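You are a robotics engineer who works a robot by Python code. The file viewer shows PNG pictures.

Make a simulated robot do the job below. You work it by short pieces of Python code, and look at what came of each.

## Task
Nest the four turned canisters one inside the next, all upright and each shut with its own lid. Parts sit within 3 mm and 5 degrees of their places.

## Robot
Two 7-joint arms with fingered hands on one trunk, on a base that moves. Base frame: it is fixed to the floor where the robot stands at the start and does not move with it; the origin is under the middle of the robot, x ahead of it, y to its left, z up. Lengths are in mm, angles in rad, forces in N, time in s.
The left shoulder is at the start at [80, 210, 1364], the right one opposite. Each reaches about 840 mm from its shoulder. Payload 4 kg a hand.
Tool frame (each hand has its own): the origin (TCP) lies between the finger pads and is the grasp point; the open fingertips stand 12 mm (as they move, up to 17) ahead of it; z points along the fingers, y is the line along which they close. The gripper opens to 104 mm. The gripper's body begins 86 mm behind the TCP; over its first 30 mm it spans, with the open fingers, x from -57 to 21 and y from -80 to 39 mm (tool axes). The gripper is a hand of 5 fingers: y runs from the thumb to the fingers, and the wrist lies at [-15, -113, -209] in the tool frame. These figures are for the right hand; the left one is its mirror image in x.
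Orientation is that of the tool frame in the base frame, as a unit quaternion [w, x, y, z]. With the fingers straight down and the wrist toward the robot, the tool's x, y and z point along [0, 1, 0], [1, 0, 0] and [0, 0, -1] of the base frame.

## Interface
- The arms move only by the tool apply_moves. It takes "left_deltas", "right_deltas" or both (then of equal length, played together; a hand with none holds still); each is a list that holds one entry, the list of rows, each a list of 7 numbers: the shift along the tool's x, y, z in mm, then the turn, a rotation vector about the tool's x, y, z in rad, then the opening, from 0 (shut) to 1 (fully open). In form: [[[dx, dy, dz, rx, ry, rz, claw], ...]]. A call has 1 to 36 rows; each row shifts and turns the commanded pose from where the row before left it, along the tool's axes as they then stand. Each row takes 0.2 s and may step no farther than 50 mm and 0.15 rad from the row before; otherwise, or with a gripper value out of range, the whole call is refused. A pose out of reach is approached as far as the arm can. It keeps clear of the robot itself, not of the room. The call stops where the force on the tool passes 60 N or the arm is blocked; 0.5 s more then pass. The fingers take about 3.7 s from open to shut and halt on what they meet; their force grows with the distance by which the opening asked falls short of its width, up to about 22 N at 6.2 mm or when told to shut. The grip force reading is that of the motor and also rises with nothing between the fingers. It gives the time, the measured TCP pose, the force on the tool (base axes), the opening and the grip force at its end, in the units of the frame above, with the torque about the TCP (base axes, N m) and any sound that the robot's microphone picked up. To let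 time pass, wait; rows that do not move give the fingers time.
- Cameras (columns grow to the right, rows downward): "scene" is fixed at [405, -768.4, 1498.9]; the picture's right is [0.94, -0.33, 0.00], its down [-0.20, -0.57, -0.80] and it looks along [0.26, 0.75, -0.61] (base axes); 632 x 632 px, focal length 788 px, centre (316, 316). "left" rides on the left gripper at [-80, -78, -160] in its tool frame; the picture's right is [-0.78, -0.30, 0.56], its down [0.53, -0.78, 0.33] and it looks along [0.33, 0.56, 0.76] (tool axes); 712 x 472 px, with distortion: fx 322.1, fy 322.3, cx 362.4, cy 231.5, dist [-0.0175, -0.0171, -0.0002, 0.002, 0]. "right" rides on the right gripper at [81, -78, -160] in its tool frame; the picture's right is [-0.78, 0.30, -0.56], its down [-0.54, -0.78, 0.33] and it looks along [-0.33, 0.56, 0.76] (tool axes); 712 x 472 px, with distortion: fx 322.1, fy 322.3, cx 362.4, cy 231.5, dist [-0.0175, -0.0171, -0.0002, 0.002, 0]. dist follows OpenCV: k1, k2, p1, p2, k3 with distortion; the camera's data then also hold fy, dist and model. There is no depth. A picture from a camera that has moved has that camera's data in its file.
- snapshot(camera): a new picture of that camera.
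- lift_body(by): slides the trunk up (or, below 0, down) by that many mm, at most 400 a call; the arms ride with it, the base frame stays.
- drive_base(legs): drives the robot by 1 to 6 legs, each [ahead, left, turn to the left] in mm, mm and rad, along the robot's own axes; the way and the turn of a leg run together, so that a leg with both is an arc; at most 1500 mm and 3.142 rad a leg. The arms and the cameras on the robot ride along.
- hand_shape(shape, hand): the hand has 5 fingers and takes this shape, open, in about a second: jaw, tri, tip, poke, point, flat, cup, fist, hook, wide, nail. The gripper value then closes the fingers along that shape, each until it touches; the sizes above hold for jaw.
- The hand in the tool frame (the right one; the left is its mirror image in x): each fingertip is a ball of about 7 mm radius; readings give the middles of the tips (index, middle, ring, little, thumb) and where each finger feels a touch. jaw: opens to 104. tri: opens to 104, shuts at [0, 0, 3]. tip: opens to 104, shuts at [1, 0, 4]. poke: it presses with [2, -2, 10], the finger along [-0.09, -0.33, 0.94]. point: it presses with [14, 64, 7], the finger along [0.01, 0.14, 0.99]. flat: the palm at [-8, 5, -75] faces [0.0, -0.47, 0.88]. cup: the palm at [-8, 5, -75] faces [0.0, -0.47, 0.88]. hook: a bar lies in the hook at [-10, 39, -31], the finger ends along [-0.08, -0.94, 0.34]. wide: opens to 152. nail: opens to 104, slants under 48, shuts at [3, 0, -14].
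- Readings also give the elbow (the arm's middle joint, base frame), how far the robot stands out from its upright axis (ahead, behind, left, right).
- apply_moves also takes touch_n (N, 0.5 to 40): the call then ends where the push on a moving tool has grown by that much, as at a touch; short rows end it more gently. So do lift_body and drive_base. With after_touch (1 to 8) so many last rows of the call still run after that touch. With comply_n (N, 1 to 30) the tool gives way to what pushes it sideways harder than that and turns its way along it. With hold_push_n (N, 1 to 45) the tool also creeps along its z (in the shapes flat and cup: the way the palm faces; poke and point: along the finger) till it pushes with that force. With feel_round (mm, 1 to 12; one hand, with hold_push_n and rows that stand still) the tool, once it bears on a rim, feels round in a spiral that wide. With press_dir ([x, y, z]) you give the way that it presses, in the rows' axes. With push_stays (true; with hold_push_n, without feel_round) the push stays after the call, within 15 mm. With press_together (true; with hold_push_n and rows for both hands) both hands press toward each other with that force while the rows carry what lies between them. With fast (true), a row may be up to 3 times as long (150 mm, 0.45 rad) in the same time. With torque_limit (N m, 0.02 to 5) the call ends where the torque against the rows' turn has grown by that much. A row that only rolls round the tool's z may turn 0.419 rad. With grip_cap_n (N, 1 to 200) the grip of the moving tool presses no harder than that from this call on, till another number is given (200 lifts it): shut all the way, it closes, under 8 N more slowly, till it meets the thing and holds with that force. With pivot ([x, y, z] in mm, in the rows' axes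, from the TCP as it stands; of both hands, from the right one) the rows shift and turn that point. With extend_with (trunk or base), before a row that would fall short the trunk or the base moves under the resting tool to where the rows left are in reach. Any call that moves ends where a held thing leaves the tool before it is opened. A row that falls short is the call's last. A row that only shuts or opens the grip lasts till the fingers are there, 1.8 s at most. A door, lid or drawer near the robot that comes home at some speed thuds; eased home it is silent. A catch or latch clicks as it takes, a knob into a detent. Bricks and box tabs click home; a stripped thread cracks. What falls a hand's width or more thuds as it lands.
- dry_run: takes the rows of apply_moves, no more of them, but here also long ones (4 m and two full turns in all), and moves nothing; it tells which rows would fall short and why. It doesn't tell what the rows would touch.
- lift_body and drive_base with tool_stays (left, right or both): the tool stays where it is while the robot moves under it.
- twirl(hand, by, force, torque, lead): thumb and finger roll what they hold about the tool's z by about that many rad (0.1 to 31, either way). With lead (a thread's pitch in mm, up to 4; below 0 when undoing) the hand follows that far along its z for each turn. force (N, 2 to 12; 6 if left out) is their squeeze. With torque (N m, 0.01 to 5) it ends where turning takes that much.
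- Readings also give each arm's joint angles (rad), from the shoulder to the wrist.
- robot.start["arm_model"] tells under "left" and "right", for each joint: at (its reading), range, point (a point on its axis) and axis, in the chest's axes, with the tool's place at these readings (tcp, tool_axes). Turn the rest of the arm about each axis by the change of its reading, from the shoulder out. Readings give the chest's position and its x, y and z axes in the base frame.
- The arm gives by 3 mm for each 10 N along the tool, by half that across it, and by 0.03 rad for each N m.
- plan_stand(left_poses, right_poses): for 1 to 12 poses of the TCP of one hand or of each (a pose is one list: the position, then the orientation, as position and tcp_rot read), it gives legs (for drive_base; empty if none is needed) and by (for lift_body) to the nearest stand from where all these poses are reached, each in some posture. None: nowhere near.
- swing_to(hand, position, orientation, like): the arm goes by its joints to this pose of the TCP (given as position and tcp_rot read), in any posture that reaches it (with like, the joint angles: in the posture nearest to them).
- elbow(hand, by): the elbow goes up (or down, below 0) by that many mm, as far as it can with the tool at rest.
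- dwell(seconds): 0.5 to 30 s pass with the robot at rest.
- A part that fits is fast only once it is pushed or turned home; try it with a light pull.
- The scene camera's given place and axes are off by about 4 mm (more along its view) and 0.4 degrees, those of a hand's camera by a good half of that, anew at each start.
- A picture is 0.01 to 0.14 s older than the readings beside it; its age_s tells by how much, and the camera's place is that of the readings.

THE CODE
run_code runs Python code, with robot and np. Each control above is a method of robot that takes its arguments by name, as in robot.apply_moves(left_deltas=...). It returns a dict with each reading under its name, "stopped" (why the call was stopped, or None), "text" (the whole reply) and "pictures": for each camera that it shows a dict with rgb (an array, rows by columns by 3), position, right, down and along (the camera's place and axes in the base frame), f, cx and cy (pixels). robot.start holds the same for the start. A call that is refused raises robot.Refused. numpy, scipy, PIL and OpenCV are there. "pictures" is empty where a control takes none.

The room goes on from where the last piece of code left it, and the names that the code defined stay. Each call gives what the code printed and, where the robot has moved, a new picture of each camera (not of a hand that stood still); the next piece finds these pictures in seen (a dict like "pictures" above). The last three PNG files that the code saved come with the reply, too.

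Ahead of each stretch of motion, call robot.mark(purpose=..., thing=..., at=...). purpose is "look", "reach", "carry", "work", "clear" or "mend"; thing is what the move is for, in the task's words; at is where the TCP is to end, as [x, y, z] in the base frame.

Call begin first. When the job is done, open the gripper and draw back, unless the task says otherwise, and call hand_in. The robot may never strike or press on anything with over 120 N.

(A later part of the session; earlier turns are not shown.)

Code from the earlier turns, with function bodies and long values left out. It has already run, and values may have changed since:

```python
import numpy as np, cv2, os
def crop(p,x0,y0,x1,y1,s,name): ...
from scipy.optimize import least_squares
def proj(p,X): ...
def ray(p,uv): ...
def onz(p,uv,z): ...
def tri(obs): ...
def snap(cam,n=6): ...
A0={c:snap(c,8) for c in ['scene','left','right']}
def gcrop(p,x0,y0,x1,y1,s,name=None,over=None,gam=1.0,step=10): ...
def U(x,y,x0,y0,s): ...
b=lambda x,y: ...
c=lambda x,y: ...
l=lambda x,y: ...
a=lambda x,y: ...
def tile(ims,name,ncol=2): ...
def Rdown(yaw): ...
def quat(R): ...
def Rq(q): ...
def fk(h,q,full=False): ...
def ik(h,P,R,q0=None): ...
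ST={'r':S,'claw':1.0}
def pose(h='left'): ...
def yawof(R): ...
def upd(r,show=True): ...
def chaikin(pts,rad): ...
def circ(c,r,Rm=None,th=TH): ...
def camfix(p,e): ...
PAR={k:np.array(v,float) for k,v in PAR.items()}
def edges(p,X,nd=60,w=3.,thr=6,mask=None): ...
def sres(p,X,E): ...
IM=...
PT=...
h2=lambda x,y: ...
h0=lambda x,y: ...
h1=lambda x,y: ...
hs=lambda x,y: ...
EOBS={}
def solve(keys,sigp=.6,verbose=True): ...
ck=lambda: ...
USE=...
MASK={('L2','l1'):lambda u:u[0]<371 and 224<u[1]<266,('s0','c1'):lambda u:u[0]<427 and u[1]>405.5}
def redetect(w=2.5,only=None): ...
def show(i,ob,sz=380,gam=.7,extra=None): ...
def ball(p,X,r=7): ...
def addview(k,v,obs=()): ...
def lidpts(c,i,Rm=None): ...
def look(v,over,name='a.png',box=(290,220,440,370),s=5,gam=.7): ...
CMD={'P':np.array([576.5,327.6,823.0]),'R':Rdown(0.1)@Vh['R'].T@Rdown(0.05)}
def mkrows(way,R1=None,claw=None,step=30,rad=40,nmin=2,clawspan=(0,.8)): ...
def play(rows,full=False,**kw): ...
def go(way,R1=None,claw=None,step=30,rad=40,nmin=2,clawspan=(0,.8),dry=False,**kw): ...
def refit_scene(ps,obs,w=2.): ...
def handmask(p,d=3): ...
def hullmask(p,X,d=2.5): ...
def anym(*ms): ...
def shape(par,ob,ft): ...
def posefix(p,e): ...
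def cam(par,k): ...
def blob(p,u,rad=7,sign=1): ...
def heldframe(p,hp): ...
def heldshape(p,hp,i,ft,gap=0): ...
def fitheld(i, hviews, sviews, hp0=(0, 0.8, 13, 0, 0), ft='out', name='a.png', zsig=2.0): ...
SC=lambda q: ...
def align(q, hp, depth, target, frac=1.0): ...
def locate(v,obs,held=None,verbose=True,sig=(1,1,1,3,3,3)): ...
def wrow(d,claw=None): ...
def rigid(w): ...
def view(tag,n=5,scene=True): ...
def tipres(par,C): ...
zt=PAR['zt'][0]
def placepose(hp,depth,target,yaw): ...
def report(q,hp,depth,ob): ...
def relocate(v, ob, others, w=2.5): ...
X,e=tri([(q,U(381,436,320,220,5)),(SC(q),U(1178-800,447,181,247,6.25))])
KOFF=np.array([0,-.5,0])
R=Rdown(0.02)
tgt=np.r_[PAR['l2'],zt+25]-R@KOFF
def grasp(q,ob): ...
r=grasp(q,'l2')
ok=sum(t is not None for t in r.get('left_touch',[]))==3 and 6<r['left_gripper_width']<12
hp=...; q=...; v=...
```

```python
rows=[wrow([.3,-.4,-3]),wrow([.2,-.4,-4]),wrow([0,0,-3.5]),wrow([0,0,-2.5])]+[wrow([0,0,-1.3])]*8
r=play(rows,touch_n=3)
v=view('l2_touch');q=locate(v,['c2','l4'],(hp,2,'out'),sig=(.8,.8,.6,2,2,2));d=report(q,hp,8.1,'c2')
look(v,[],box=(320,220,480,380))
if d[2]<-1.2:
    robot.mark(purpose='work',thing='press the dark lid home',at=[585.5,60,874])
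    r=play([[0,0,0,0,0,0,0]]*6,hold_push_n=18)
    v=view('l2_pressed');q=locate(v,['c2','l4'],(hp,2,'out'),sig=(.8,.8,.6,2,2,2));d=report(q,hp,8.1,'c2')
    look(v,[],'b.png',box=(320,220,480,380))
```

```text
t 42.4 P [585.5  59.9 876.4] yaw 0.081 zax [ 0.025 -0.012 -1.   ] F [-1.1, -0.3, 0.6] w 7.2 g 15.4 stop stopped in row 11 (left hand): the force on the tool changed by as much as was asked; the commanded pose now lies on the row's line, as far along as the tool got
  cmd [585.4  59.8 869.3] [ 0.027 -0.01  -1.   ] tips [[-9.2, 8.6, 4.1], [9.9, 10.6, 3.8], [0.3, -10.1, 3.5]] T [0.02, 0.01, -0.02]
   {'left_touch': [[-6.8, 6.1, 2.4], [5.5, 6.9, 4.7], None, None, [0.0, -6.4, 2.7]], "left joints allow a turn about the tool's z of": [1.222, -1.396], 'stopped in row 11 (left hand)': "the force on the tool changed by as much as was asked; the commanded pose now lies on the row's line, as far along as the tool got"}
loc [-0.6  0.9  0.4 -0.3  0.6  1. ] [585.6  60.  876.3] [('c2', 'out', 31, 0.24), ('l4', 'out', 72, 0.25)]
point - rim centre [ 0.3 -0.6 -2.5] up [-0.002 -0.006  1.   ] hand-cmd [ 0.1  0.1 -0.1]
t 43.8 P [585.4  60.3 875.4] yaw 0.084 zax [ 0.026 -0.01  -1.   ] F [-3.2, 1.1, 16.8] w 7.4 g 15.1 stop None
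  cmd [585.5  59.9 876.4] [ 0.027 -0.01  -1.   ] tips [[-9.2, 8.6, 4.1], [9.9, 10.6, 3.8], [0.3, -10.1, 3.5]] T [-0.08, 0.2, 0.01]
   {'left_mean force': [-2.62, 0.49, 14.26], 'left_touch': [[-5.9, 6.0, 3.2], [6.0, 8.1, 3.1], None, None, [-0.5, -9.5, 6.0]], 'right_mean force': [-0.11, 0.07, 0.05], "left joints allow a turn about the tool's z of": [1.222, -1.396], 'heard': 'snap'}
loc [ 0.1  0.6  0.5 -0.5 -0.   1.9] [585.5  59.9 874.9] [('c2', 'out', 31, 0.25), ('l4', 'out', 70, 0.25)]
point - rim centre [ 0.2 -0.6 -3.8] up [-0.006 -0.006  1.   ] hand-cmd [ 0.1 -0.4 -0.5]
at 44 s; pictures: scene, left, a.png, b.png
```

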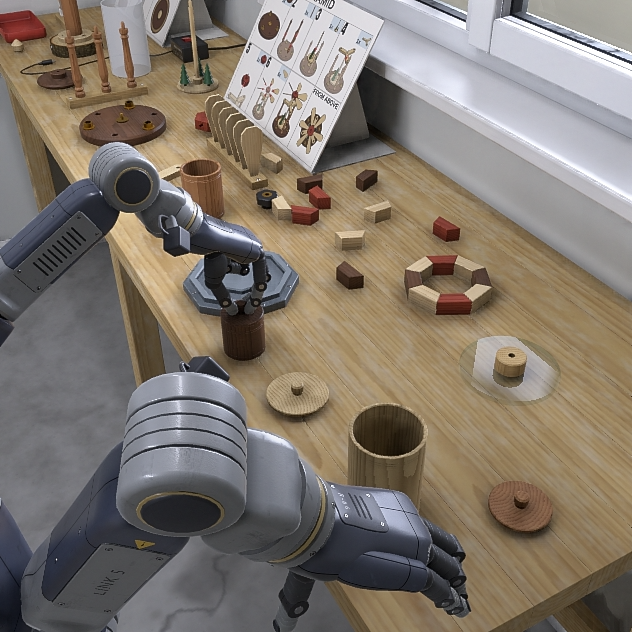

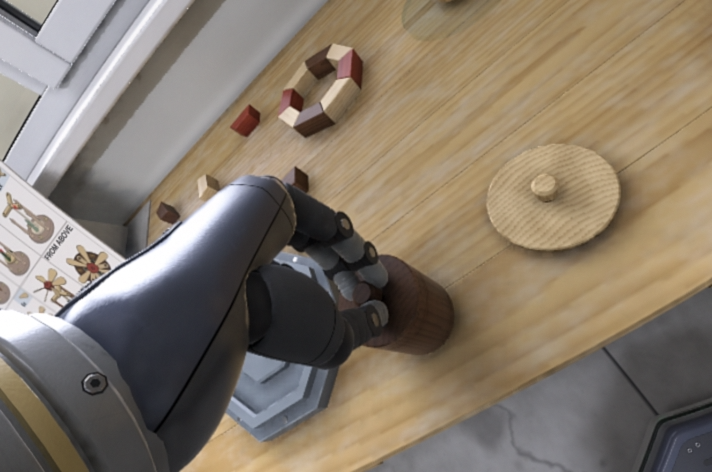

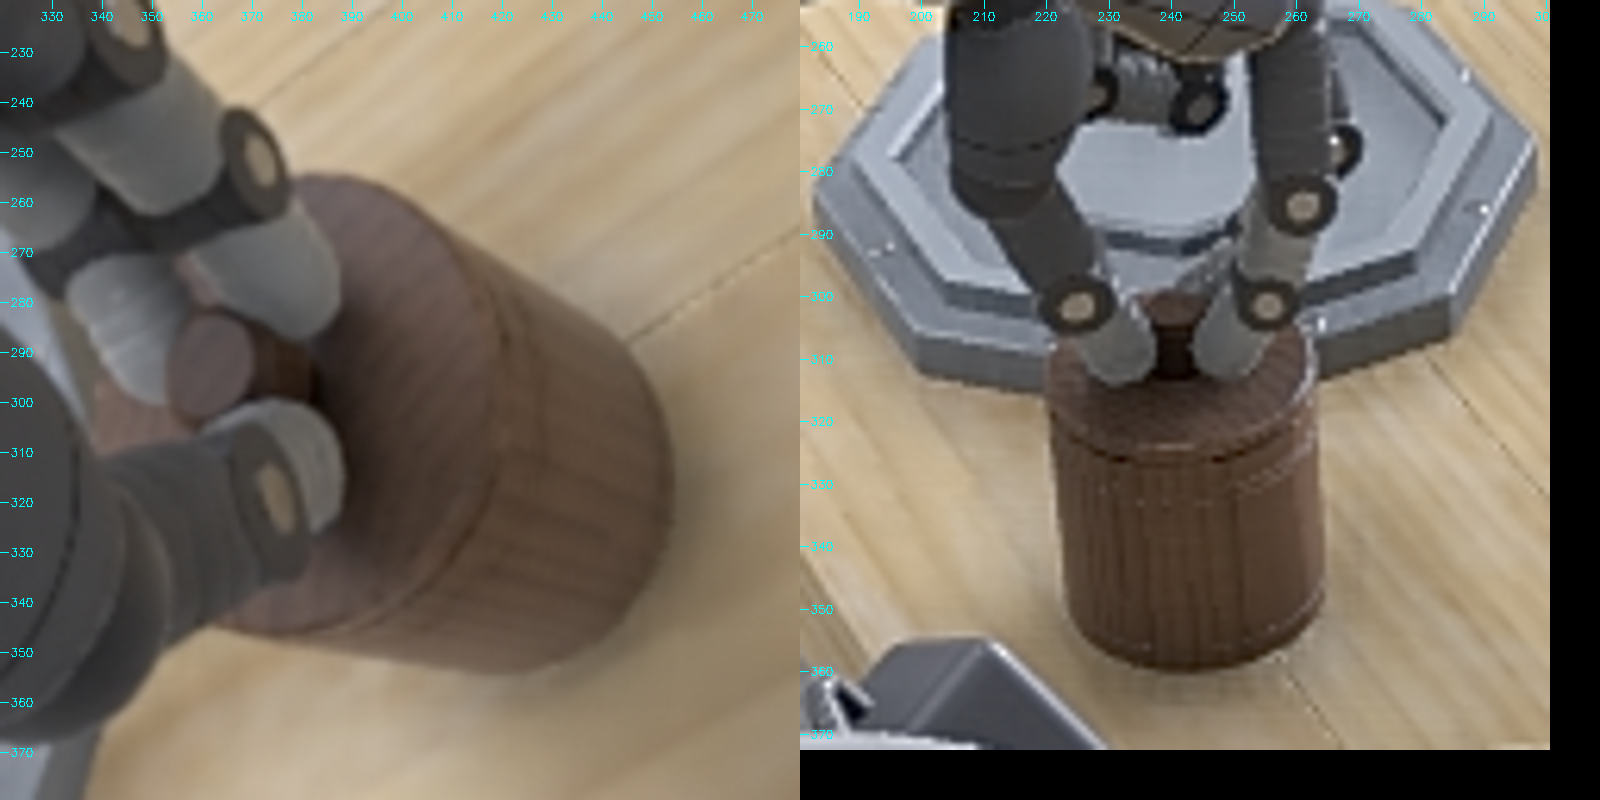

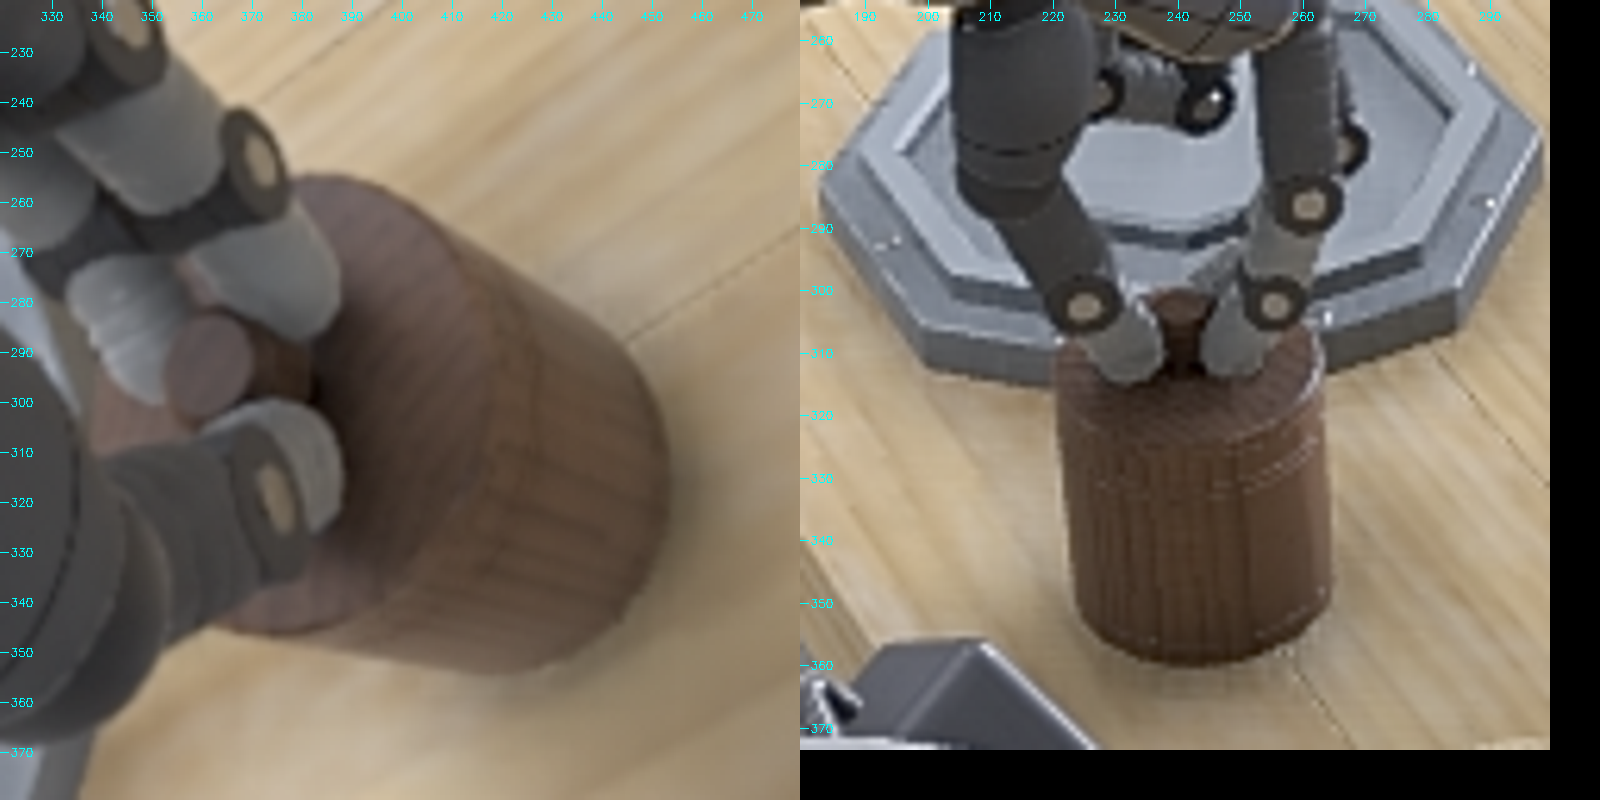

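```python
robot.mark(purpose='carry',thing='shut dark canister into the cherry canister',at=[618,441,886])
go([CMD['P']+[0,0,32]],step=13)
v=view('c2_lift');q=locate(v,['l4'])
CMD['P'][2]=q['P'][2]
hp=fitheld(2,[q],[(SC(q),q,.7)],hp0=hp,ft='can',zsig=.6)
refit_scene(v['scene'],['c3','c4','l3']);
D2=PAR['H'][1]+PAR['lid'][1]
Pn,Rn=placepose(hp,D2,[*PAR['c3'],zt+PAR['H'][2]+14],.72)
go([CMD['P']+[0,5,110],Pn+[-2,-20,30],Pn],Rn,step=34,rad=60,dry=True)
```

```text
t 45.5 P [587.4  59.6 897.4] yaw 0.081 zax [ 0.022 -0.012 -1.   ] F [0.5, -0.1, -0.6] w 7.3 g 15.1 stop None
  cmd [585.4  60.3 907.4] [ 0.027 -0.01  -1.   ] tips [[-9.2, 8.6, 4.1], [9.9, 10.6, 3.8], [0.3, -10.1, 3.5]] T [-0.01, -0.02, -0.03]
   {'left_touch': [[-6.4, 5.5, 3.8], [6.0, 7.2, 4.5], None, None, [1.0, -6.1, 3.3]], "left joints allow a turn about the tool's z of": [3.84, -1.222]}
loc [-0.4  0.5 -0.2 -0.4  0.3 -0.2] [587.1  59.8 896.4] [('l4', 'out', 70, 0.35)]
held [ 0.53  0.97 12.81  1.32  0.19] +- [0.2  0.21 0.4  0.19 0.17] off [-0.6  0.3  0.1] [45, 9, 36]
c3 [618.5 441.7] shift [0.1 0.2] inl 45 / 96
c4 [ 658.9 -257.2] shift [ 0.1 -0.1] inl 43 / 96
l3 [ 800.2 -310.2] shift [0.2 0.1] inl 30 / 48
21 every row is in reach
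left fingertips at the last pose, as now bent (base frame): [[631.0, 439.0, 976.0], [621.0, 454.0, 976.0], [598.0, 455.0, 1045.0], [589.0, 463.0, 1049.0], [610.0, 433.0, 976.0]]
at 46 s; pictures: scene, left, a.png
```

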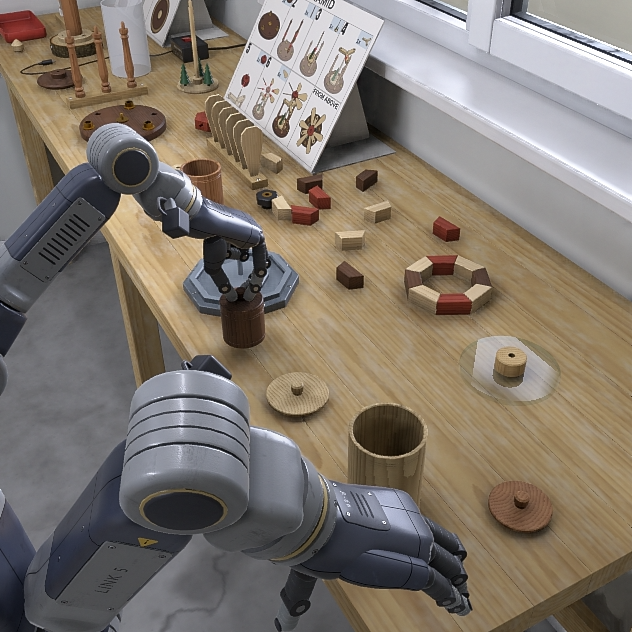

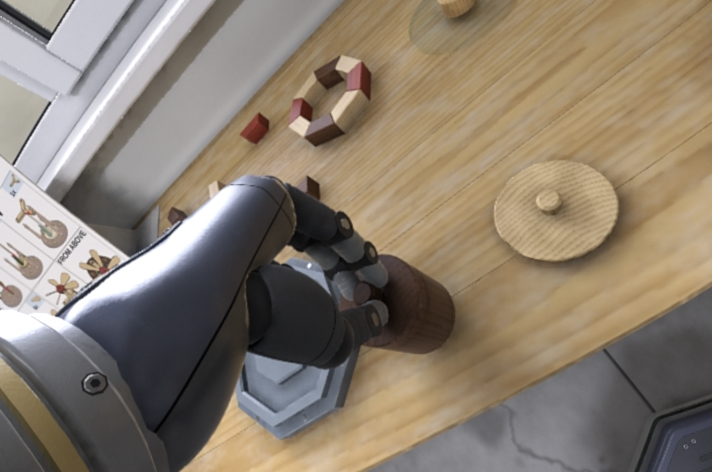

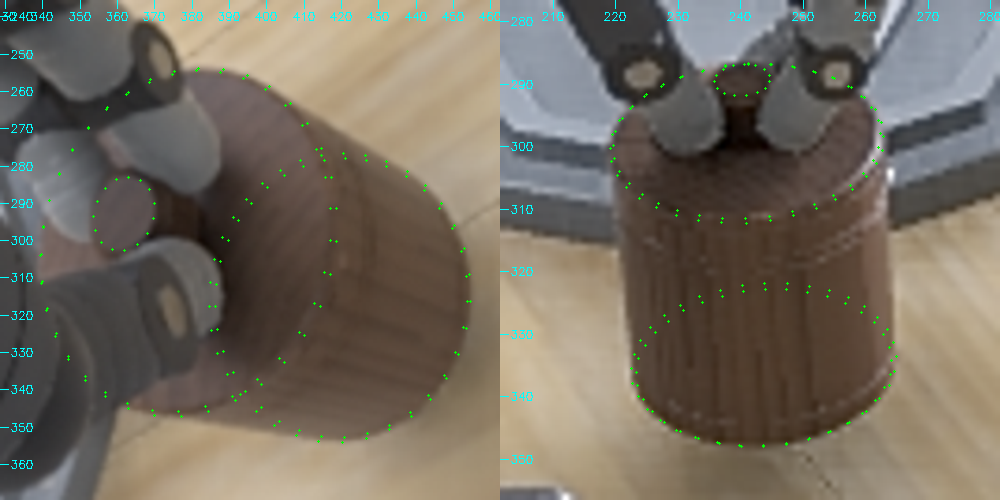

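```python
CMD['P'][:2]=[586.2,59.9]
go([CMD['P']+[0,5,110],Pn+[-2,-20,30],Pn],Rn,step=34,rad=60)
v=view('c3_hover');q=locate(v,['c3'],(hp,2,'can'));d=report(q,hp,D2,'c3')
fitheld(2,[q],[(SC(q),q,1)],hp0=hp,ft='can',zsig=.3,name='b.png')
look(v,[shape(PAR,'c3','out')[::6],shape(PAR,'c3','in')[::6]],box=(325,220,525,390),s=4.5)
```

```text
t 50.8 P [618.4 440.5 979.7] yaw 0.717 zax [ 0.017  0.014 -1.   ] F [0.3, -0.8, -1.0] w 7.3 g 15.0 stop None
  cmd [617.8 440.3 978. ] [ 0.019  0.013 -1.   ] tips [[-9.2, 8.6, 4.1], [9.9, 10.6, 3.8], [0.3, -10.1, 3.5]] T [0.0, -0.01, 0.02]
   {'left_touch': [[-5.6, 6.4, 4.2], [5.2, 6.8, 4.2], None, None, [-0.4, -6.4, 3.3]], "left joints allow a turn about the tool's z of": [1.571, -2.094]}
loc [ 0.2  1.4 -0.3 -0.7 -0.2  0. ] [618.6 440.7 978.9] [('c3', 'out', 36, 0.3), ('c3', 'in', 28, 0.25)]
point - rim centre [ 0.7  0.6 14.9] up [ 0.001 -0.003  1.   ] hand-cmd [0.8 0.4 0.9]
held [ 0.61  0.93 12.92  1.48 -0.27] +- [0.17 0.2  0.28 0.2  0.17] off [-0.6  0.3  0.4] [46, 12, 60]
at 51 s; pictures: scene, left, b.png, a.png
```

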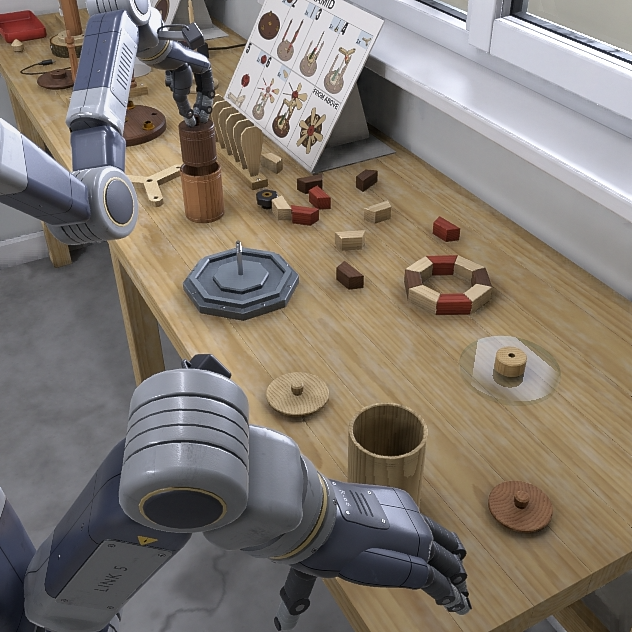

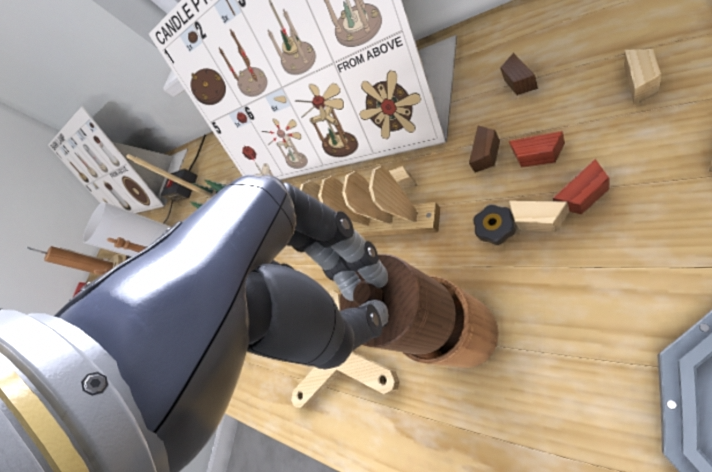

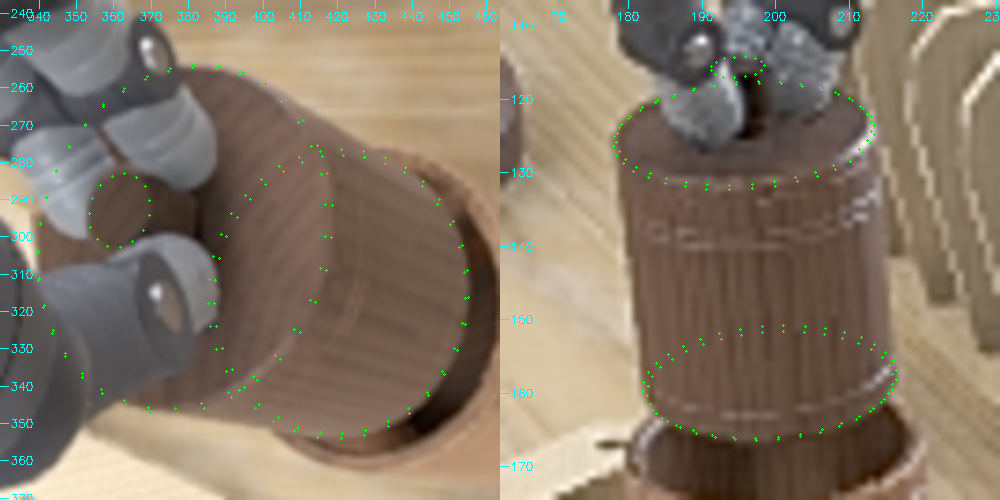

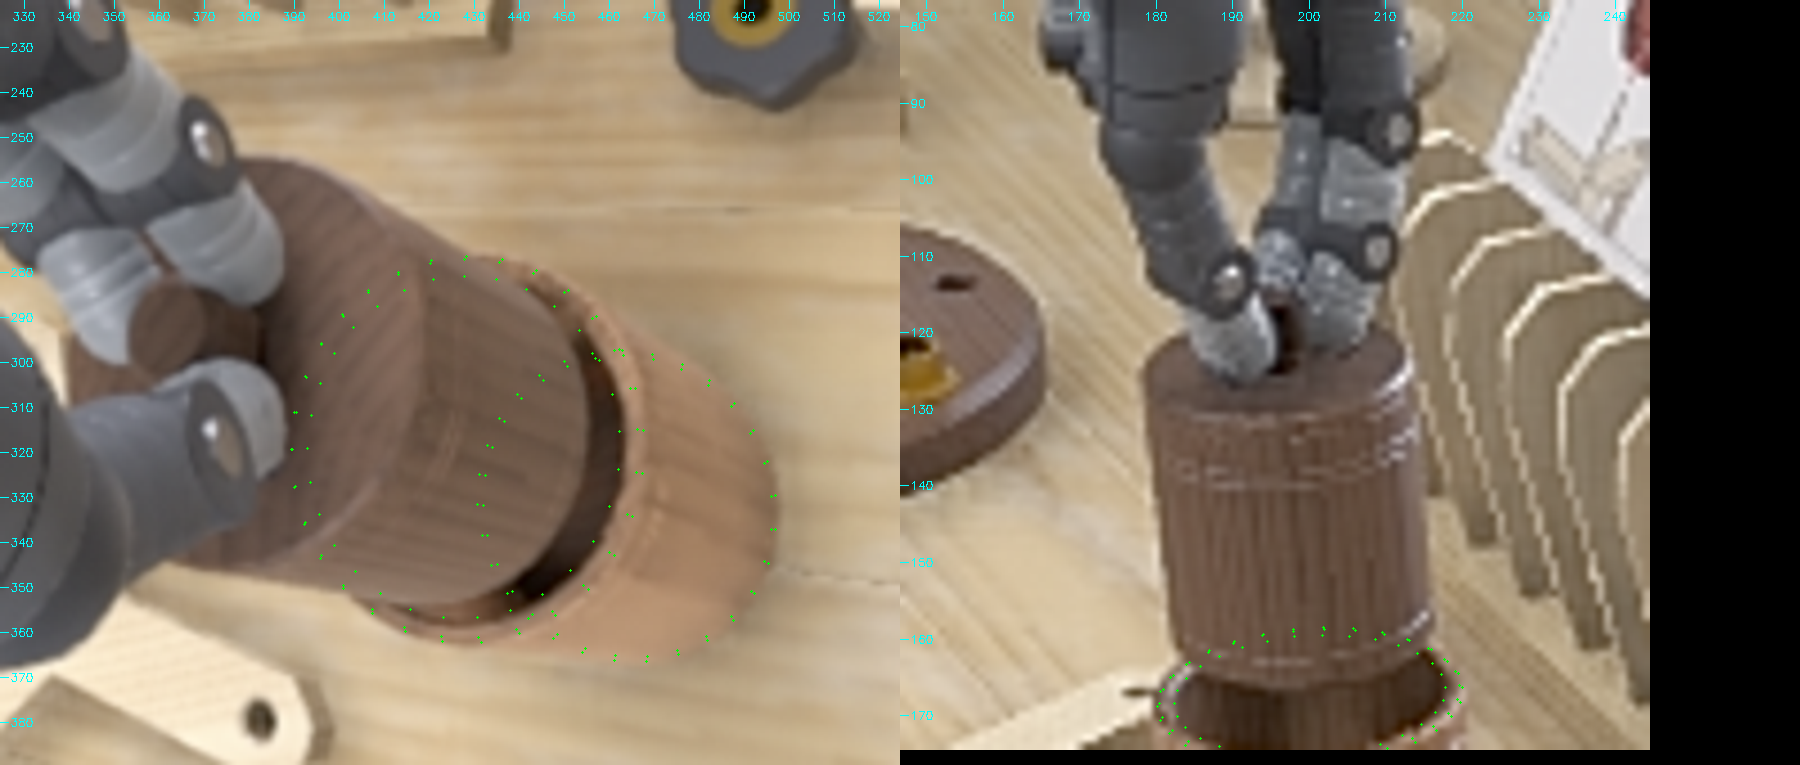

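```python
addview('L8',v,['c3']);p0=camfix(v,PAR['left'])
MASK['L8','c3']=anym(handmask(v),hullmask(p0,heldshape(p0,hp,2,'can')))
MASK['s0','c3']=handmask(IM['s0'][1],2)
IM['s1']=('scene',A0['scene']);PAR['vs1']=np.zeros(6);USE['s1']=['c3']
print(proj(q,PAR['psc_']),blob(v,np.array([671,404.]),8));PT['sc_']['L8']=blob(v,np.array([671,404.]),8)
keep={k:PAR[k].copy() for k in('c2','l2')};PAR['c2']=np.array([585.75,60.3])
redetect(2.5,only=['L8','s1']);solve(['vL8','c3'],verbose=False);redetect(1.5,only=['L8','s1'])
solve(['vL8','c3','R','H'])
for k in[('L8','c3','out'),('L8','c3','in'),('s1','c3','out'),('s1','c3','in'),('L6','l3','out'),('L7','l3','out')]:
    r_=sres(cam(PAR,k[0]),shape(PAR,*k[1:]),EOBS[k]);print(k,np.median(r_).round(2),r_.round(1))
q=cam(PAR,'L8');hp2=fitheld(2,[q],[(SC(q),q,.5)],hp0=hp,ft='can',zsig=.3,name='b.png');d=report(q,hp2,D2,'c3')
tile([show('L8','c3',600),show('s1','c3',600)],'a.png')
```

```text
[[706.39435595 493.77280536]] [671.05425332 404.071697  ]
vL8 [ 0.   0.4 -0.  -0.  -0.2  0. ] +- [0.2 0.2 0.3 0.7 0.8 1. ]
c3 [618.4 441.2] +- [0.2 0.4]
R [23.3 28.9 33.6 39.5] +- [0.  0.  0.1 0. ]
H [ 27.1  57.7  89.5 120.1] +- [0.1 0.1 0.3 0.1]
('L8', 'c3', 'out') -0.01 [ 0.5  0.4 -0.   0.5 -0.  -1.4 -0.5 -0.1  0.   0.1 -0.3 -0.4 -0.5 -0.5
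 -0.2 -0.7 -0.4  0.3  0.  -0.   0.4]
('L8', 'c3', 'in') -0.16 [ 0.1 -0.2  0.3  0.3 -0.2 -0.  -0.2 -0.1 -0.4 -0.9 -0.2 -0.2 -0.4 -0.3]
('s1', 'c3', 'out') 0.15 [-0.1 -0.1  0.   0.   0.2  0.2 -0.1  0.   0.3  0.2  0.4  0.   0.2  0.
  0.   0.   0.   0.  -0.1 -0.1 -0.7  1.4  1.1  0.9  0.6  0.8  0.7  0.9
  1.1  1.4  1.4]
('s1', 'c3', 'in') -0.12 [ 0.   0.  -0.1 -0.1 -0.1 -0.   0.1  0.4  0.3  0.3  0.2 -0.  -0.2 -0.4
 -0.4 -0.4 -0.4 -0.1 -0.1  0.   0.2  0.   0.   0.   0.1  0.1  0.1 -0.2
 -0.2 -0.4 -0.2 -0.3 -0.3 -0.3 -0.3 -0.3 -0.3 -0.3 -0.2 -0.2]
('L6', 'l3', 'out') 0.03 [-0.  -0.9 -0.7 -0.9 -0.6  0.  -1.2  0.5  0.2  0.7  0.6  0.4  0.3  0.1
 -0.3 -0.4 -0.7  0.6  0.4 -1.2  0.9 -0.5 -0.5 -0.3 -0.9  0.6 -0.6  0.3
  0.   0.8  0.4  0.3  0.5]
('L7', 'l3', 'out') -0.04 [-0.7 -0.1  0.4 -1.3  1.  -0.7 -0.4  0.   0.2  0.7  0.4  0.3 -0.  -0.4
 -0.3 -0.1 -1.2 -1.   1.2 -0.9 -0.1  1.6  1.2  0.2 -0.1 -0.1 -0.2  0.8
 -0.6  0.2 -0.   0.6  0.  -0.6  0.1]
held [ 0.62  0.9  12.91  1.45 -0.25] +- [0.17 0.19 0.26 0.2  0.17] off [-0.6  0.2  0.2] [47, 12, 61]
point - rim centre [ 0.7  0.  15. ] up [-0.002  0.004  1.   ] hand-cmd [ 0.7 -0.   1.2]
at 51 s; pictures: b.png, a.png
```

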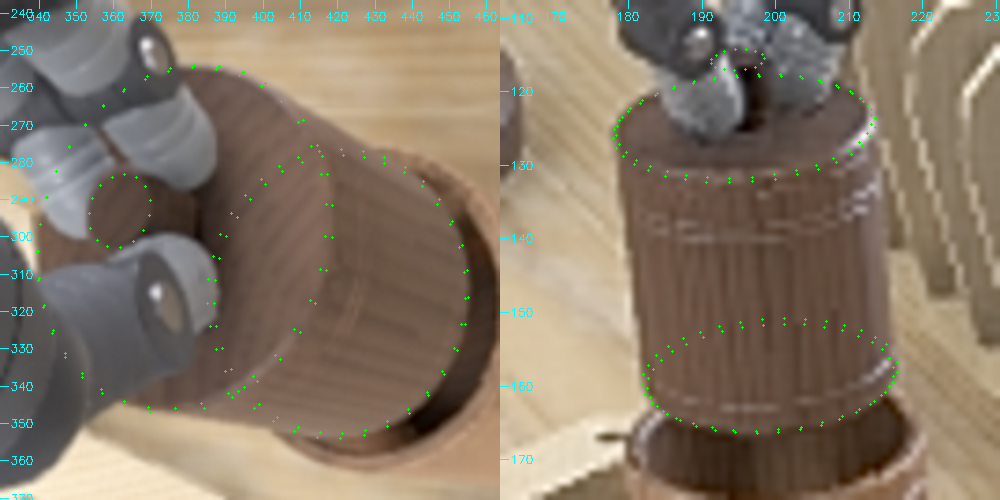

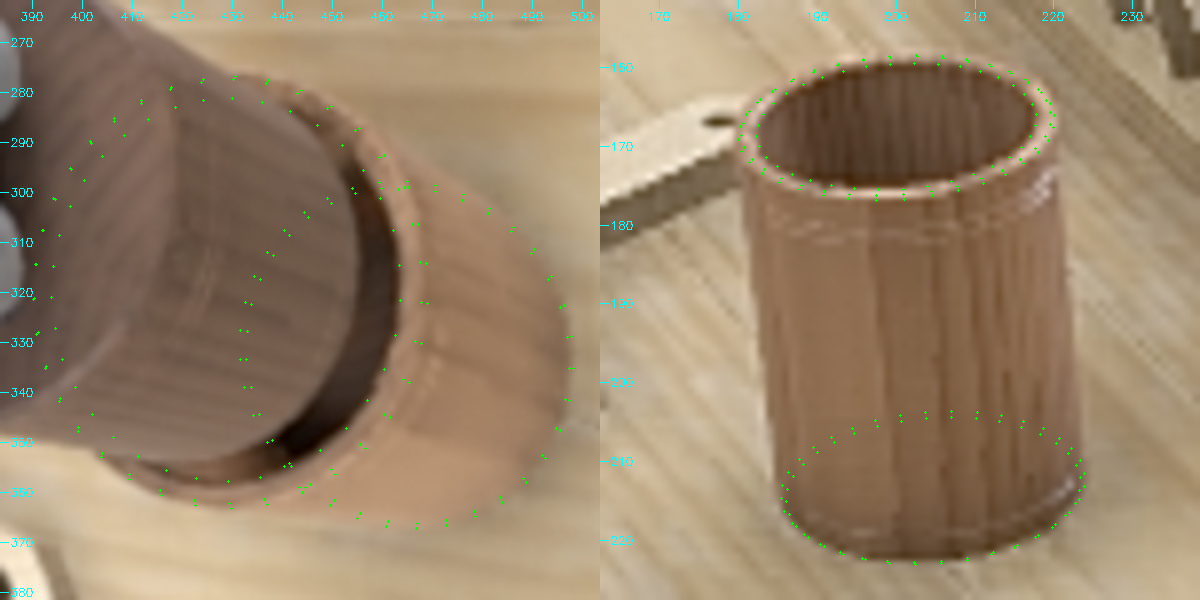

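```python
del PT['sc_']['L8'];hp=hp2
rows=[wrow([-.3,0,-3]),wrow([-.2,0,-4.5]),wrow([0,0,-3.5])]+[wrow([0,0,-2.5])]*4+[wrow([0,0,-4])]+[wrow([0,0,-5])]*11+[wrow([0,0,-4.5]),wrow([0,0,-3.5]),wrow([0,0,-3]),wrow([0,0,-2])]
r=play(rows,touch_n=3)
v=view('c3_in')
q=locate(v,['c3'],(hp,2,'out'));d=report(q,hp,0,'c3')
look(v,[],box=(310,220,490,390),s=4.5)
```

```text
t 55.7 P [617.4 440.4 886.2] yaw 0.717 zax [ 0.017  0.014 -1.   ] F [-0.1, -1.0, 0.6] w 7.3 g 15.0 stop None
  cmd [617.3 440.3 885. ] [ 0.019  0.013 -1.   ] tips [[-9.2, 8.6, 4.1], [9.9, 10.6, 3.8], [0.3, -10.1, 3.5]] T [-0.02, 0.01, 0.0]
   {'left_touch': [[-5.5, 6.1, 4.2], [6.2, 7.1, 3.7], None, None, [0.3, -6.1, 3.2]], "left joints allow a turn about the tool's z of": [1.396, -1.92]}
loc [-0.  -0.1 -1.2  0.2 -1.3 -0. ] [617.7 439.5 884.6] [('c3', 'out', 32, 0.21), ('c3', 'in', 6, 0.55)]
point - rim centre [ -0.2  -0.5 -18.5] up [-0.002  0.005  1.   ] hand-cmd [ 0.4 -0.8 -0.4]
at 56 s; pictures: scene, left, a.png
```

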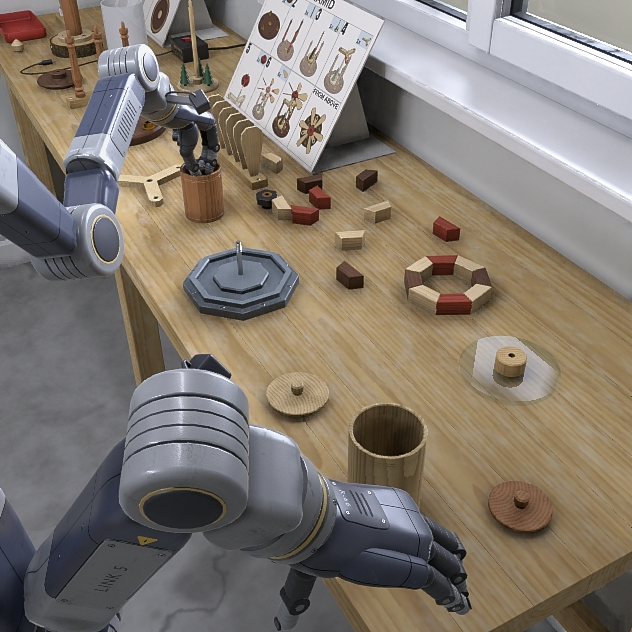

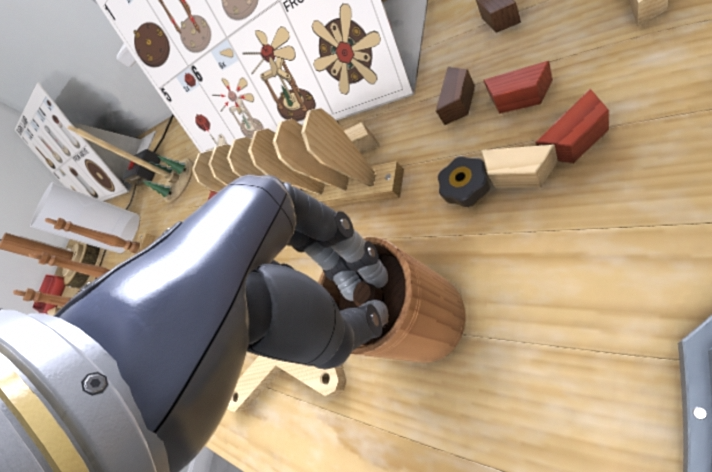

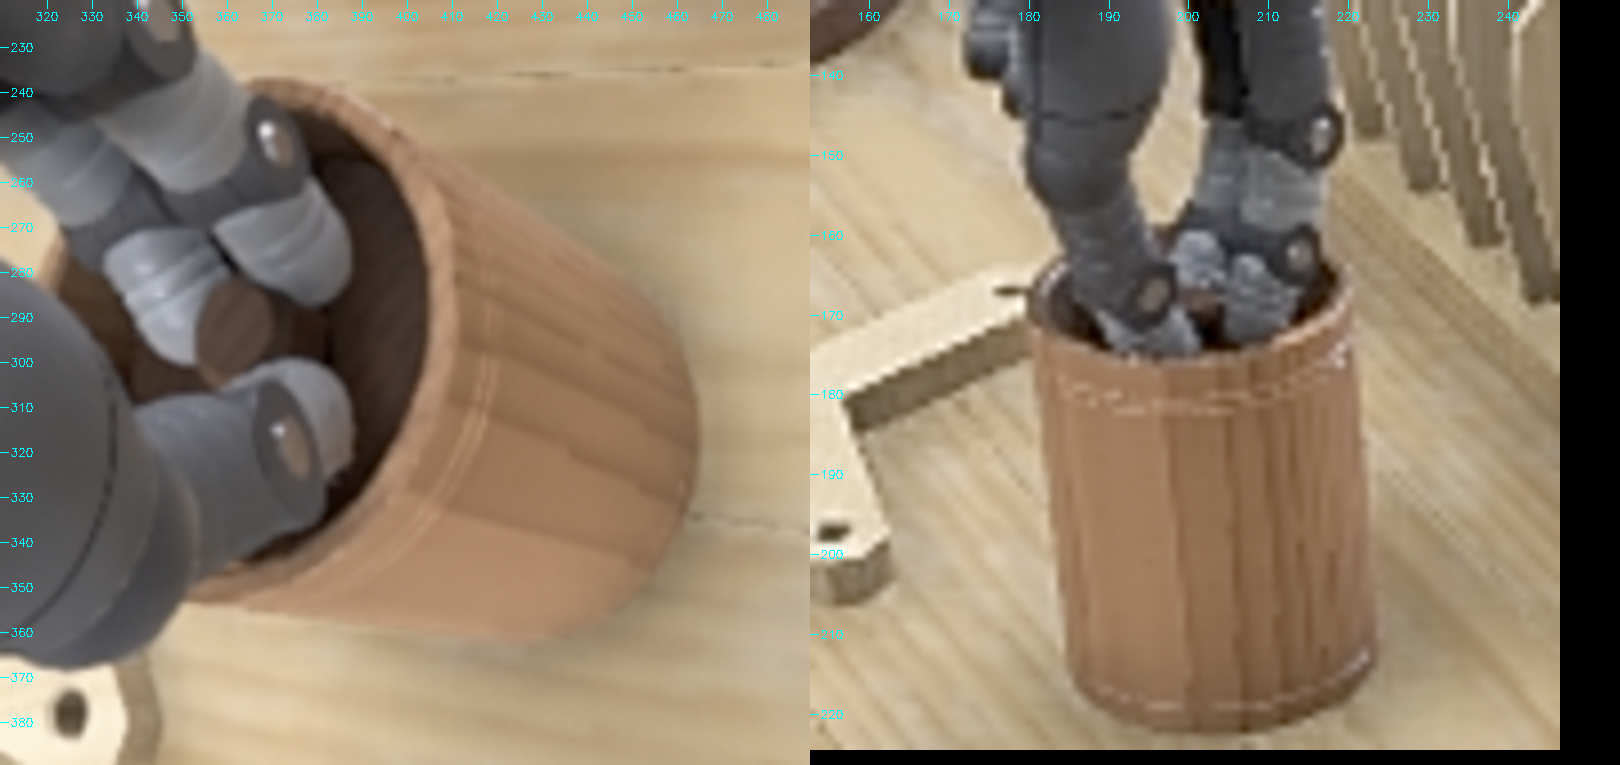

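```python
robot.mark(purpose='clear',thing='dark canister, inside the cherry canister',at=[617,440,918])
r=play([wrow([0,0,0],.14),wrow([0,0,2],.14),wrow([0,0,7],.14),wrow([0,0,13],.14),wrow([0,0,11],.17)])
v=view('c3_rel')
look(v,[],box=(320,220,490,390),gam=.55)
q=relocate(v,'c3',[])
o=refit_scene(v['scene'],['c4','l3','l4'])
R=Rdown(-.45);KOFF=np.array([0,0,0]);tgt=np.r_[PAR['l3'],zt+25]
go([CMD['P']+[15,-25,50],[795,-100,965],tgt+[0,15,95],tgt],R,claw=.29,step=42,rad=70,dry=True)
```

```text
t 57.8 P [617.4 441.3 918.8] yaw 0.717 zax [ 0.017  0.014 -1.   ] F [-0.5, 0.7, -0.5] w 16.0 g 0.0 stop None
  cmd [617.3 440.3 918. ] [ 0.019  0.013 -1.   ] tips [[-9.4, 15.9, 3.6], [9.2, 16.0, 4.2], [-0.6, -16.0, 2.6]] T [0.01, -0.04, 0.03]
   {"left joints allow a turn about the tool's z of": [1.396, -2.094]}
c3 [618.7 441.7] shift [0.3 0.4] hand [-0.   1.3 -1.9 -4.7 -0.5  0. ] [43, 45, 38, 44]
c4 [ 658.8 -257.3] shift [-0.  -0.2] inl 46 / 96
l3 [ 800.1 -310.1] shift [0.1 0.2] inl 30 / 48
l4 [626.2 -56.4] shift [0.3 1.8] inl 26 / 48
31 every row is in reach
left fingertips at the last pose, as now bent (base frame): [[810.0, -326.0, 822.0], [818.0, -309.0, 822.0], [805.0, -285.0, 884.0], [809.0, -274.0, 890.0], [785.0, -304.0, 823.0]]
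at 58 s; pictures: scene, left, a.png
```

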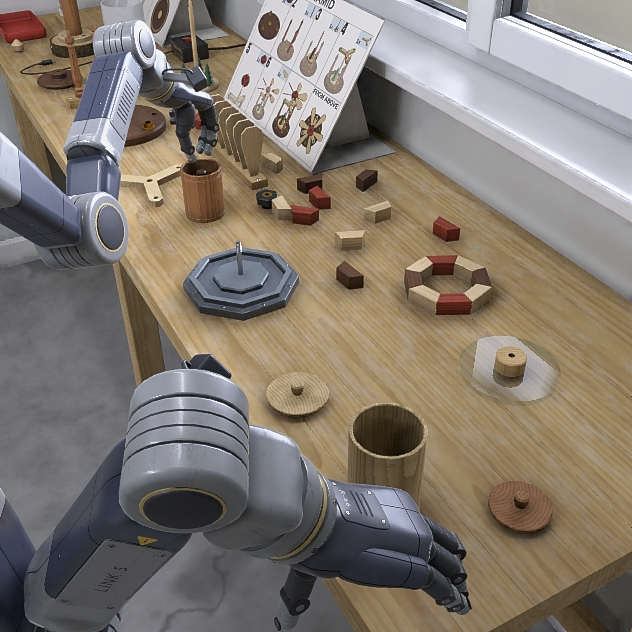

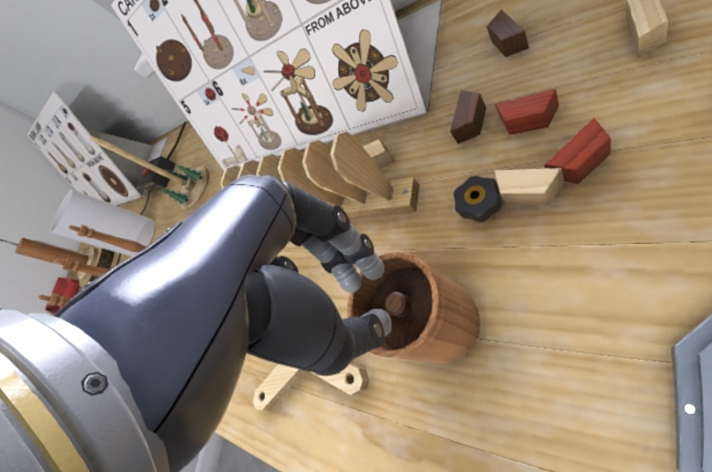

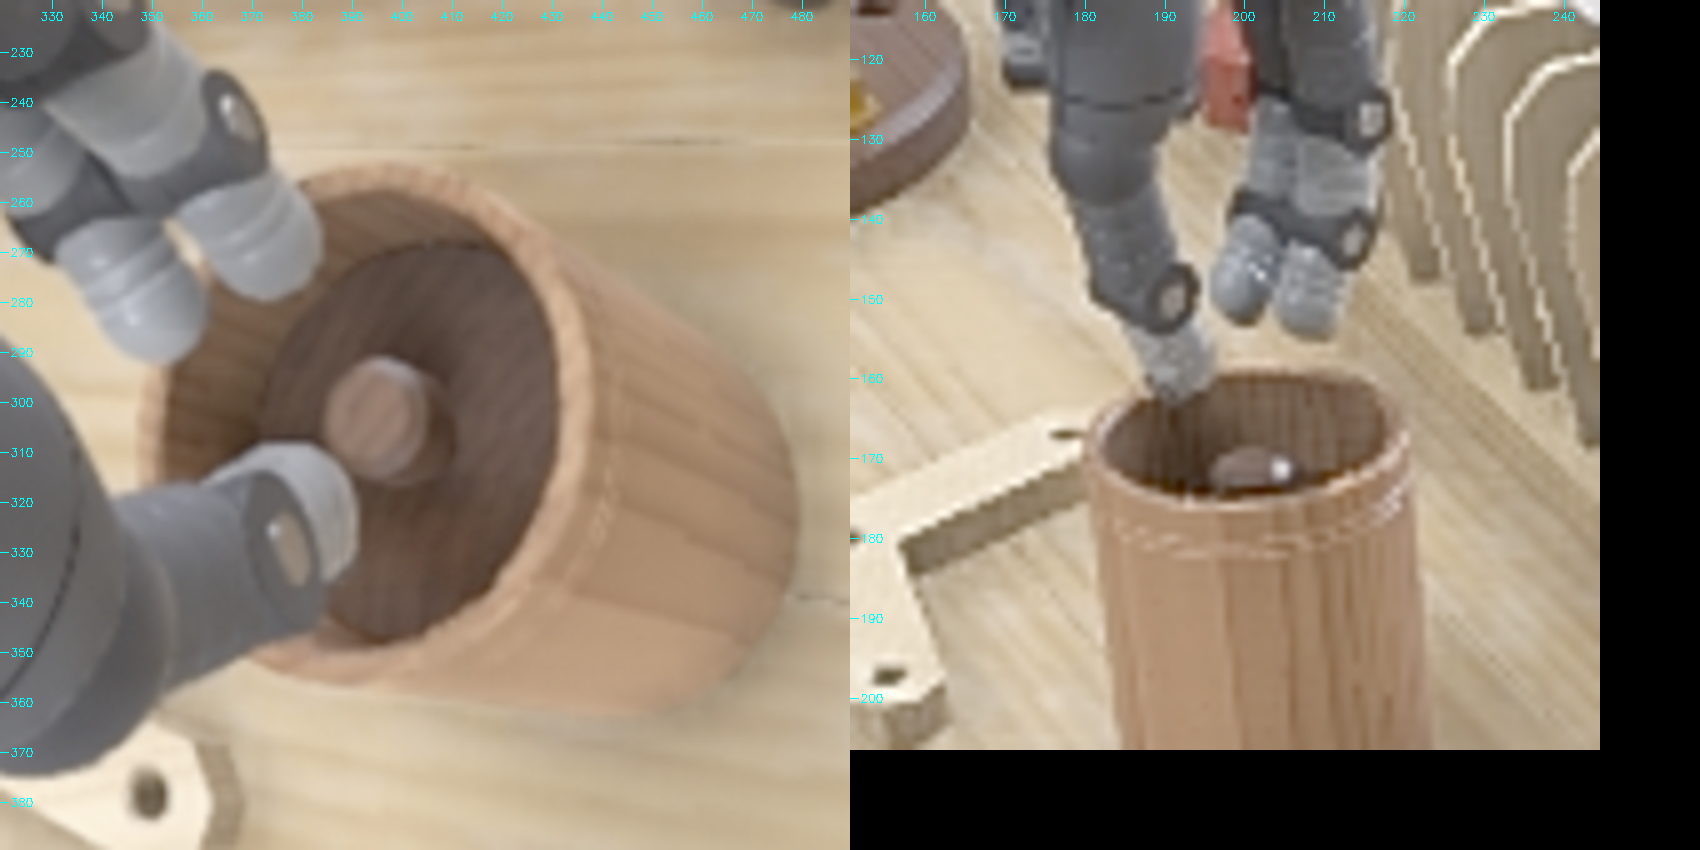

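```python
tgt=np.r_[PAR['l3'],zt+38]
robot.mark(purpose='reach',thing='lid of the cherry canister',at=[float(tgt[0]),float(tgt[1]),821])
go([CMD['P']+[15,-25,50],[790,-100,965],tgt+[0,15,90],tgt],Rdown(-.45),claw=.29,step=44,rad=70,clawspan=(.1,.5))
v=view('l3_near');q=relocate(v,'l3',['c4']);print('lid in tool',(q['R'].T@(np.r_[PAR['l3'],zt+PAR['lid'][0]]-q['P'])).round(1),ST['r']['left_elbow'])
look(v,[],box=(320,220,480,380))
rr=snap('right');gcrop(rr,0,0,356,236,3,'b.png')
```

```text
t 64.9 P [ 800.3 -311.2  841.2] yaw -0.451 zax [ 0.002  0.001 -1.   ] F [-0.2, 0.3, 0.4] w 28.2 g 0.1 stop None
  cmd [ 800.  -310.3  838.7] [ 0.  0. -1.] tips [[-8.3, 21.4, 3.9], [9.1, 21.4, 4.4], [-0.3, -22.6, 3.2]] T [-0.01, 0.0, -0.03]
   {"left joints allow a turn about the tool's z of": [0.873, -0.873]}
l3 [ 799.7 -309.8] shift [-0.3  0.5] hand [-0.2  0.3 -0.8 -0.2 -0.   0. ] [43, 0, 0, 37]
lid in tool [ 0.5 -1.3 30.5] [448.0, -83.2, 1011.9]
at 65 s; pictures: scene, left, a.png, b.png
```

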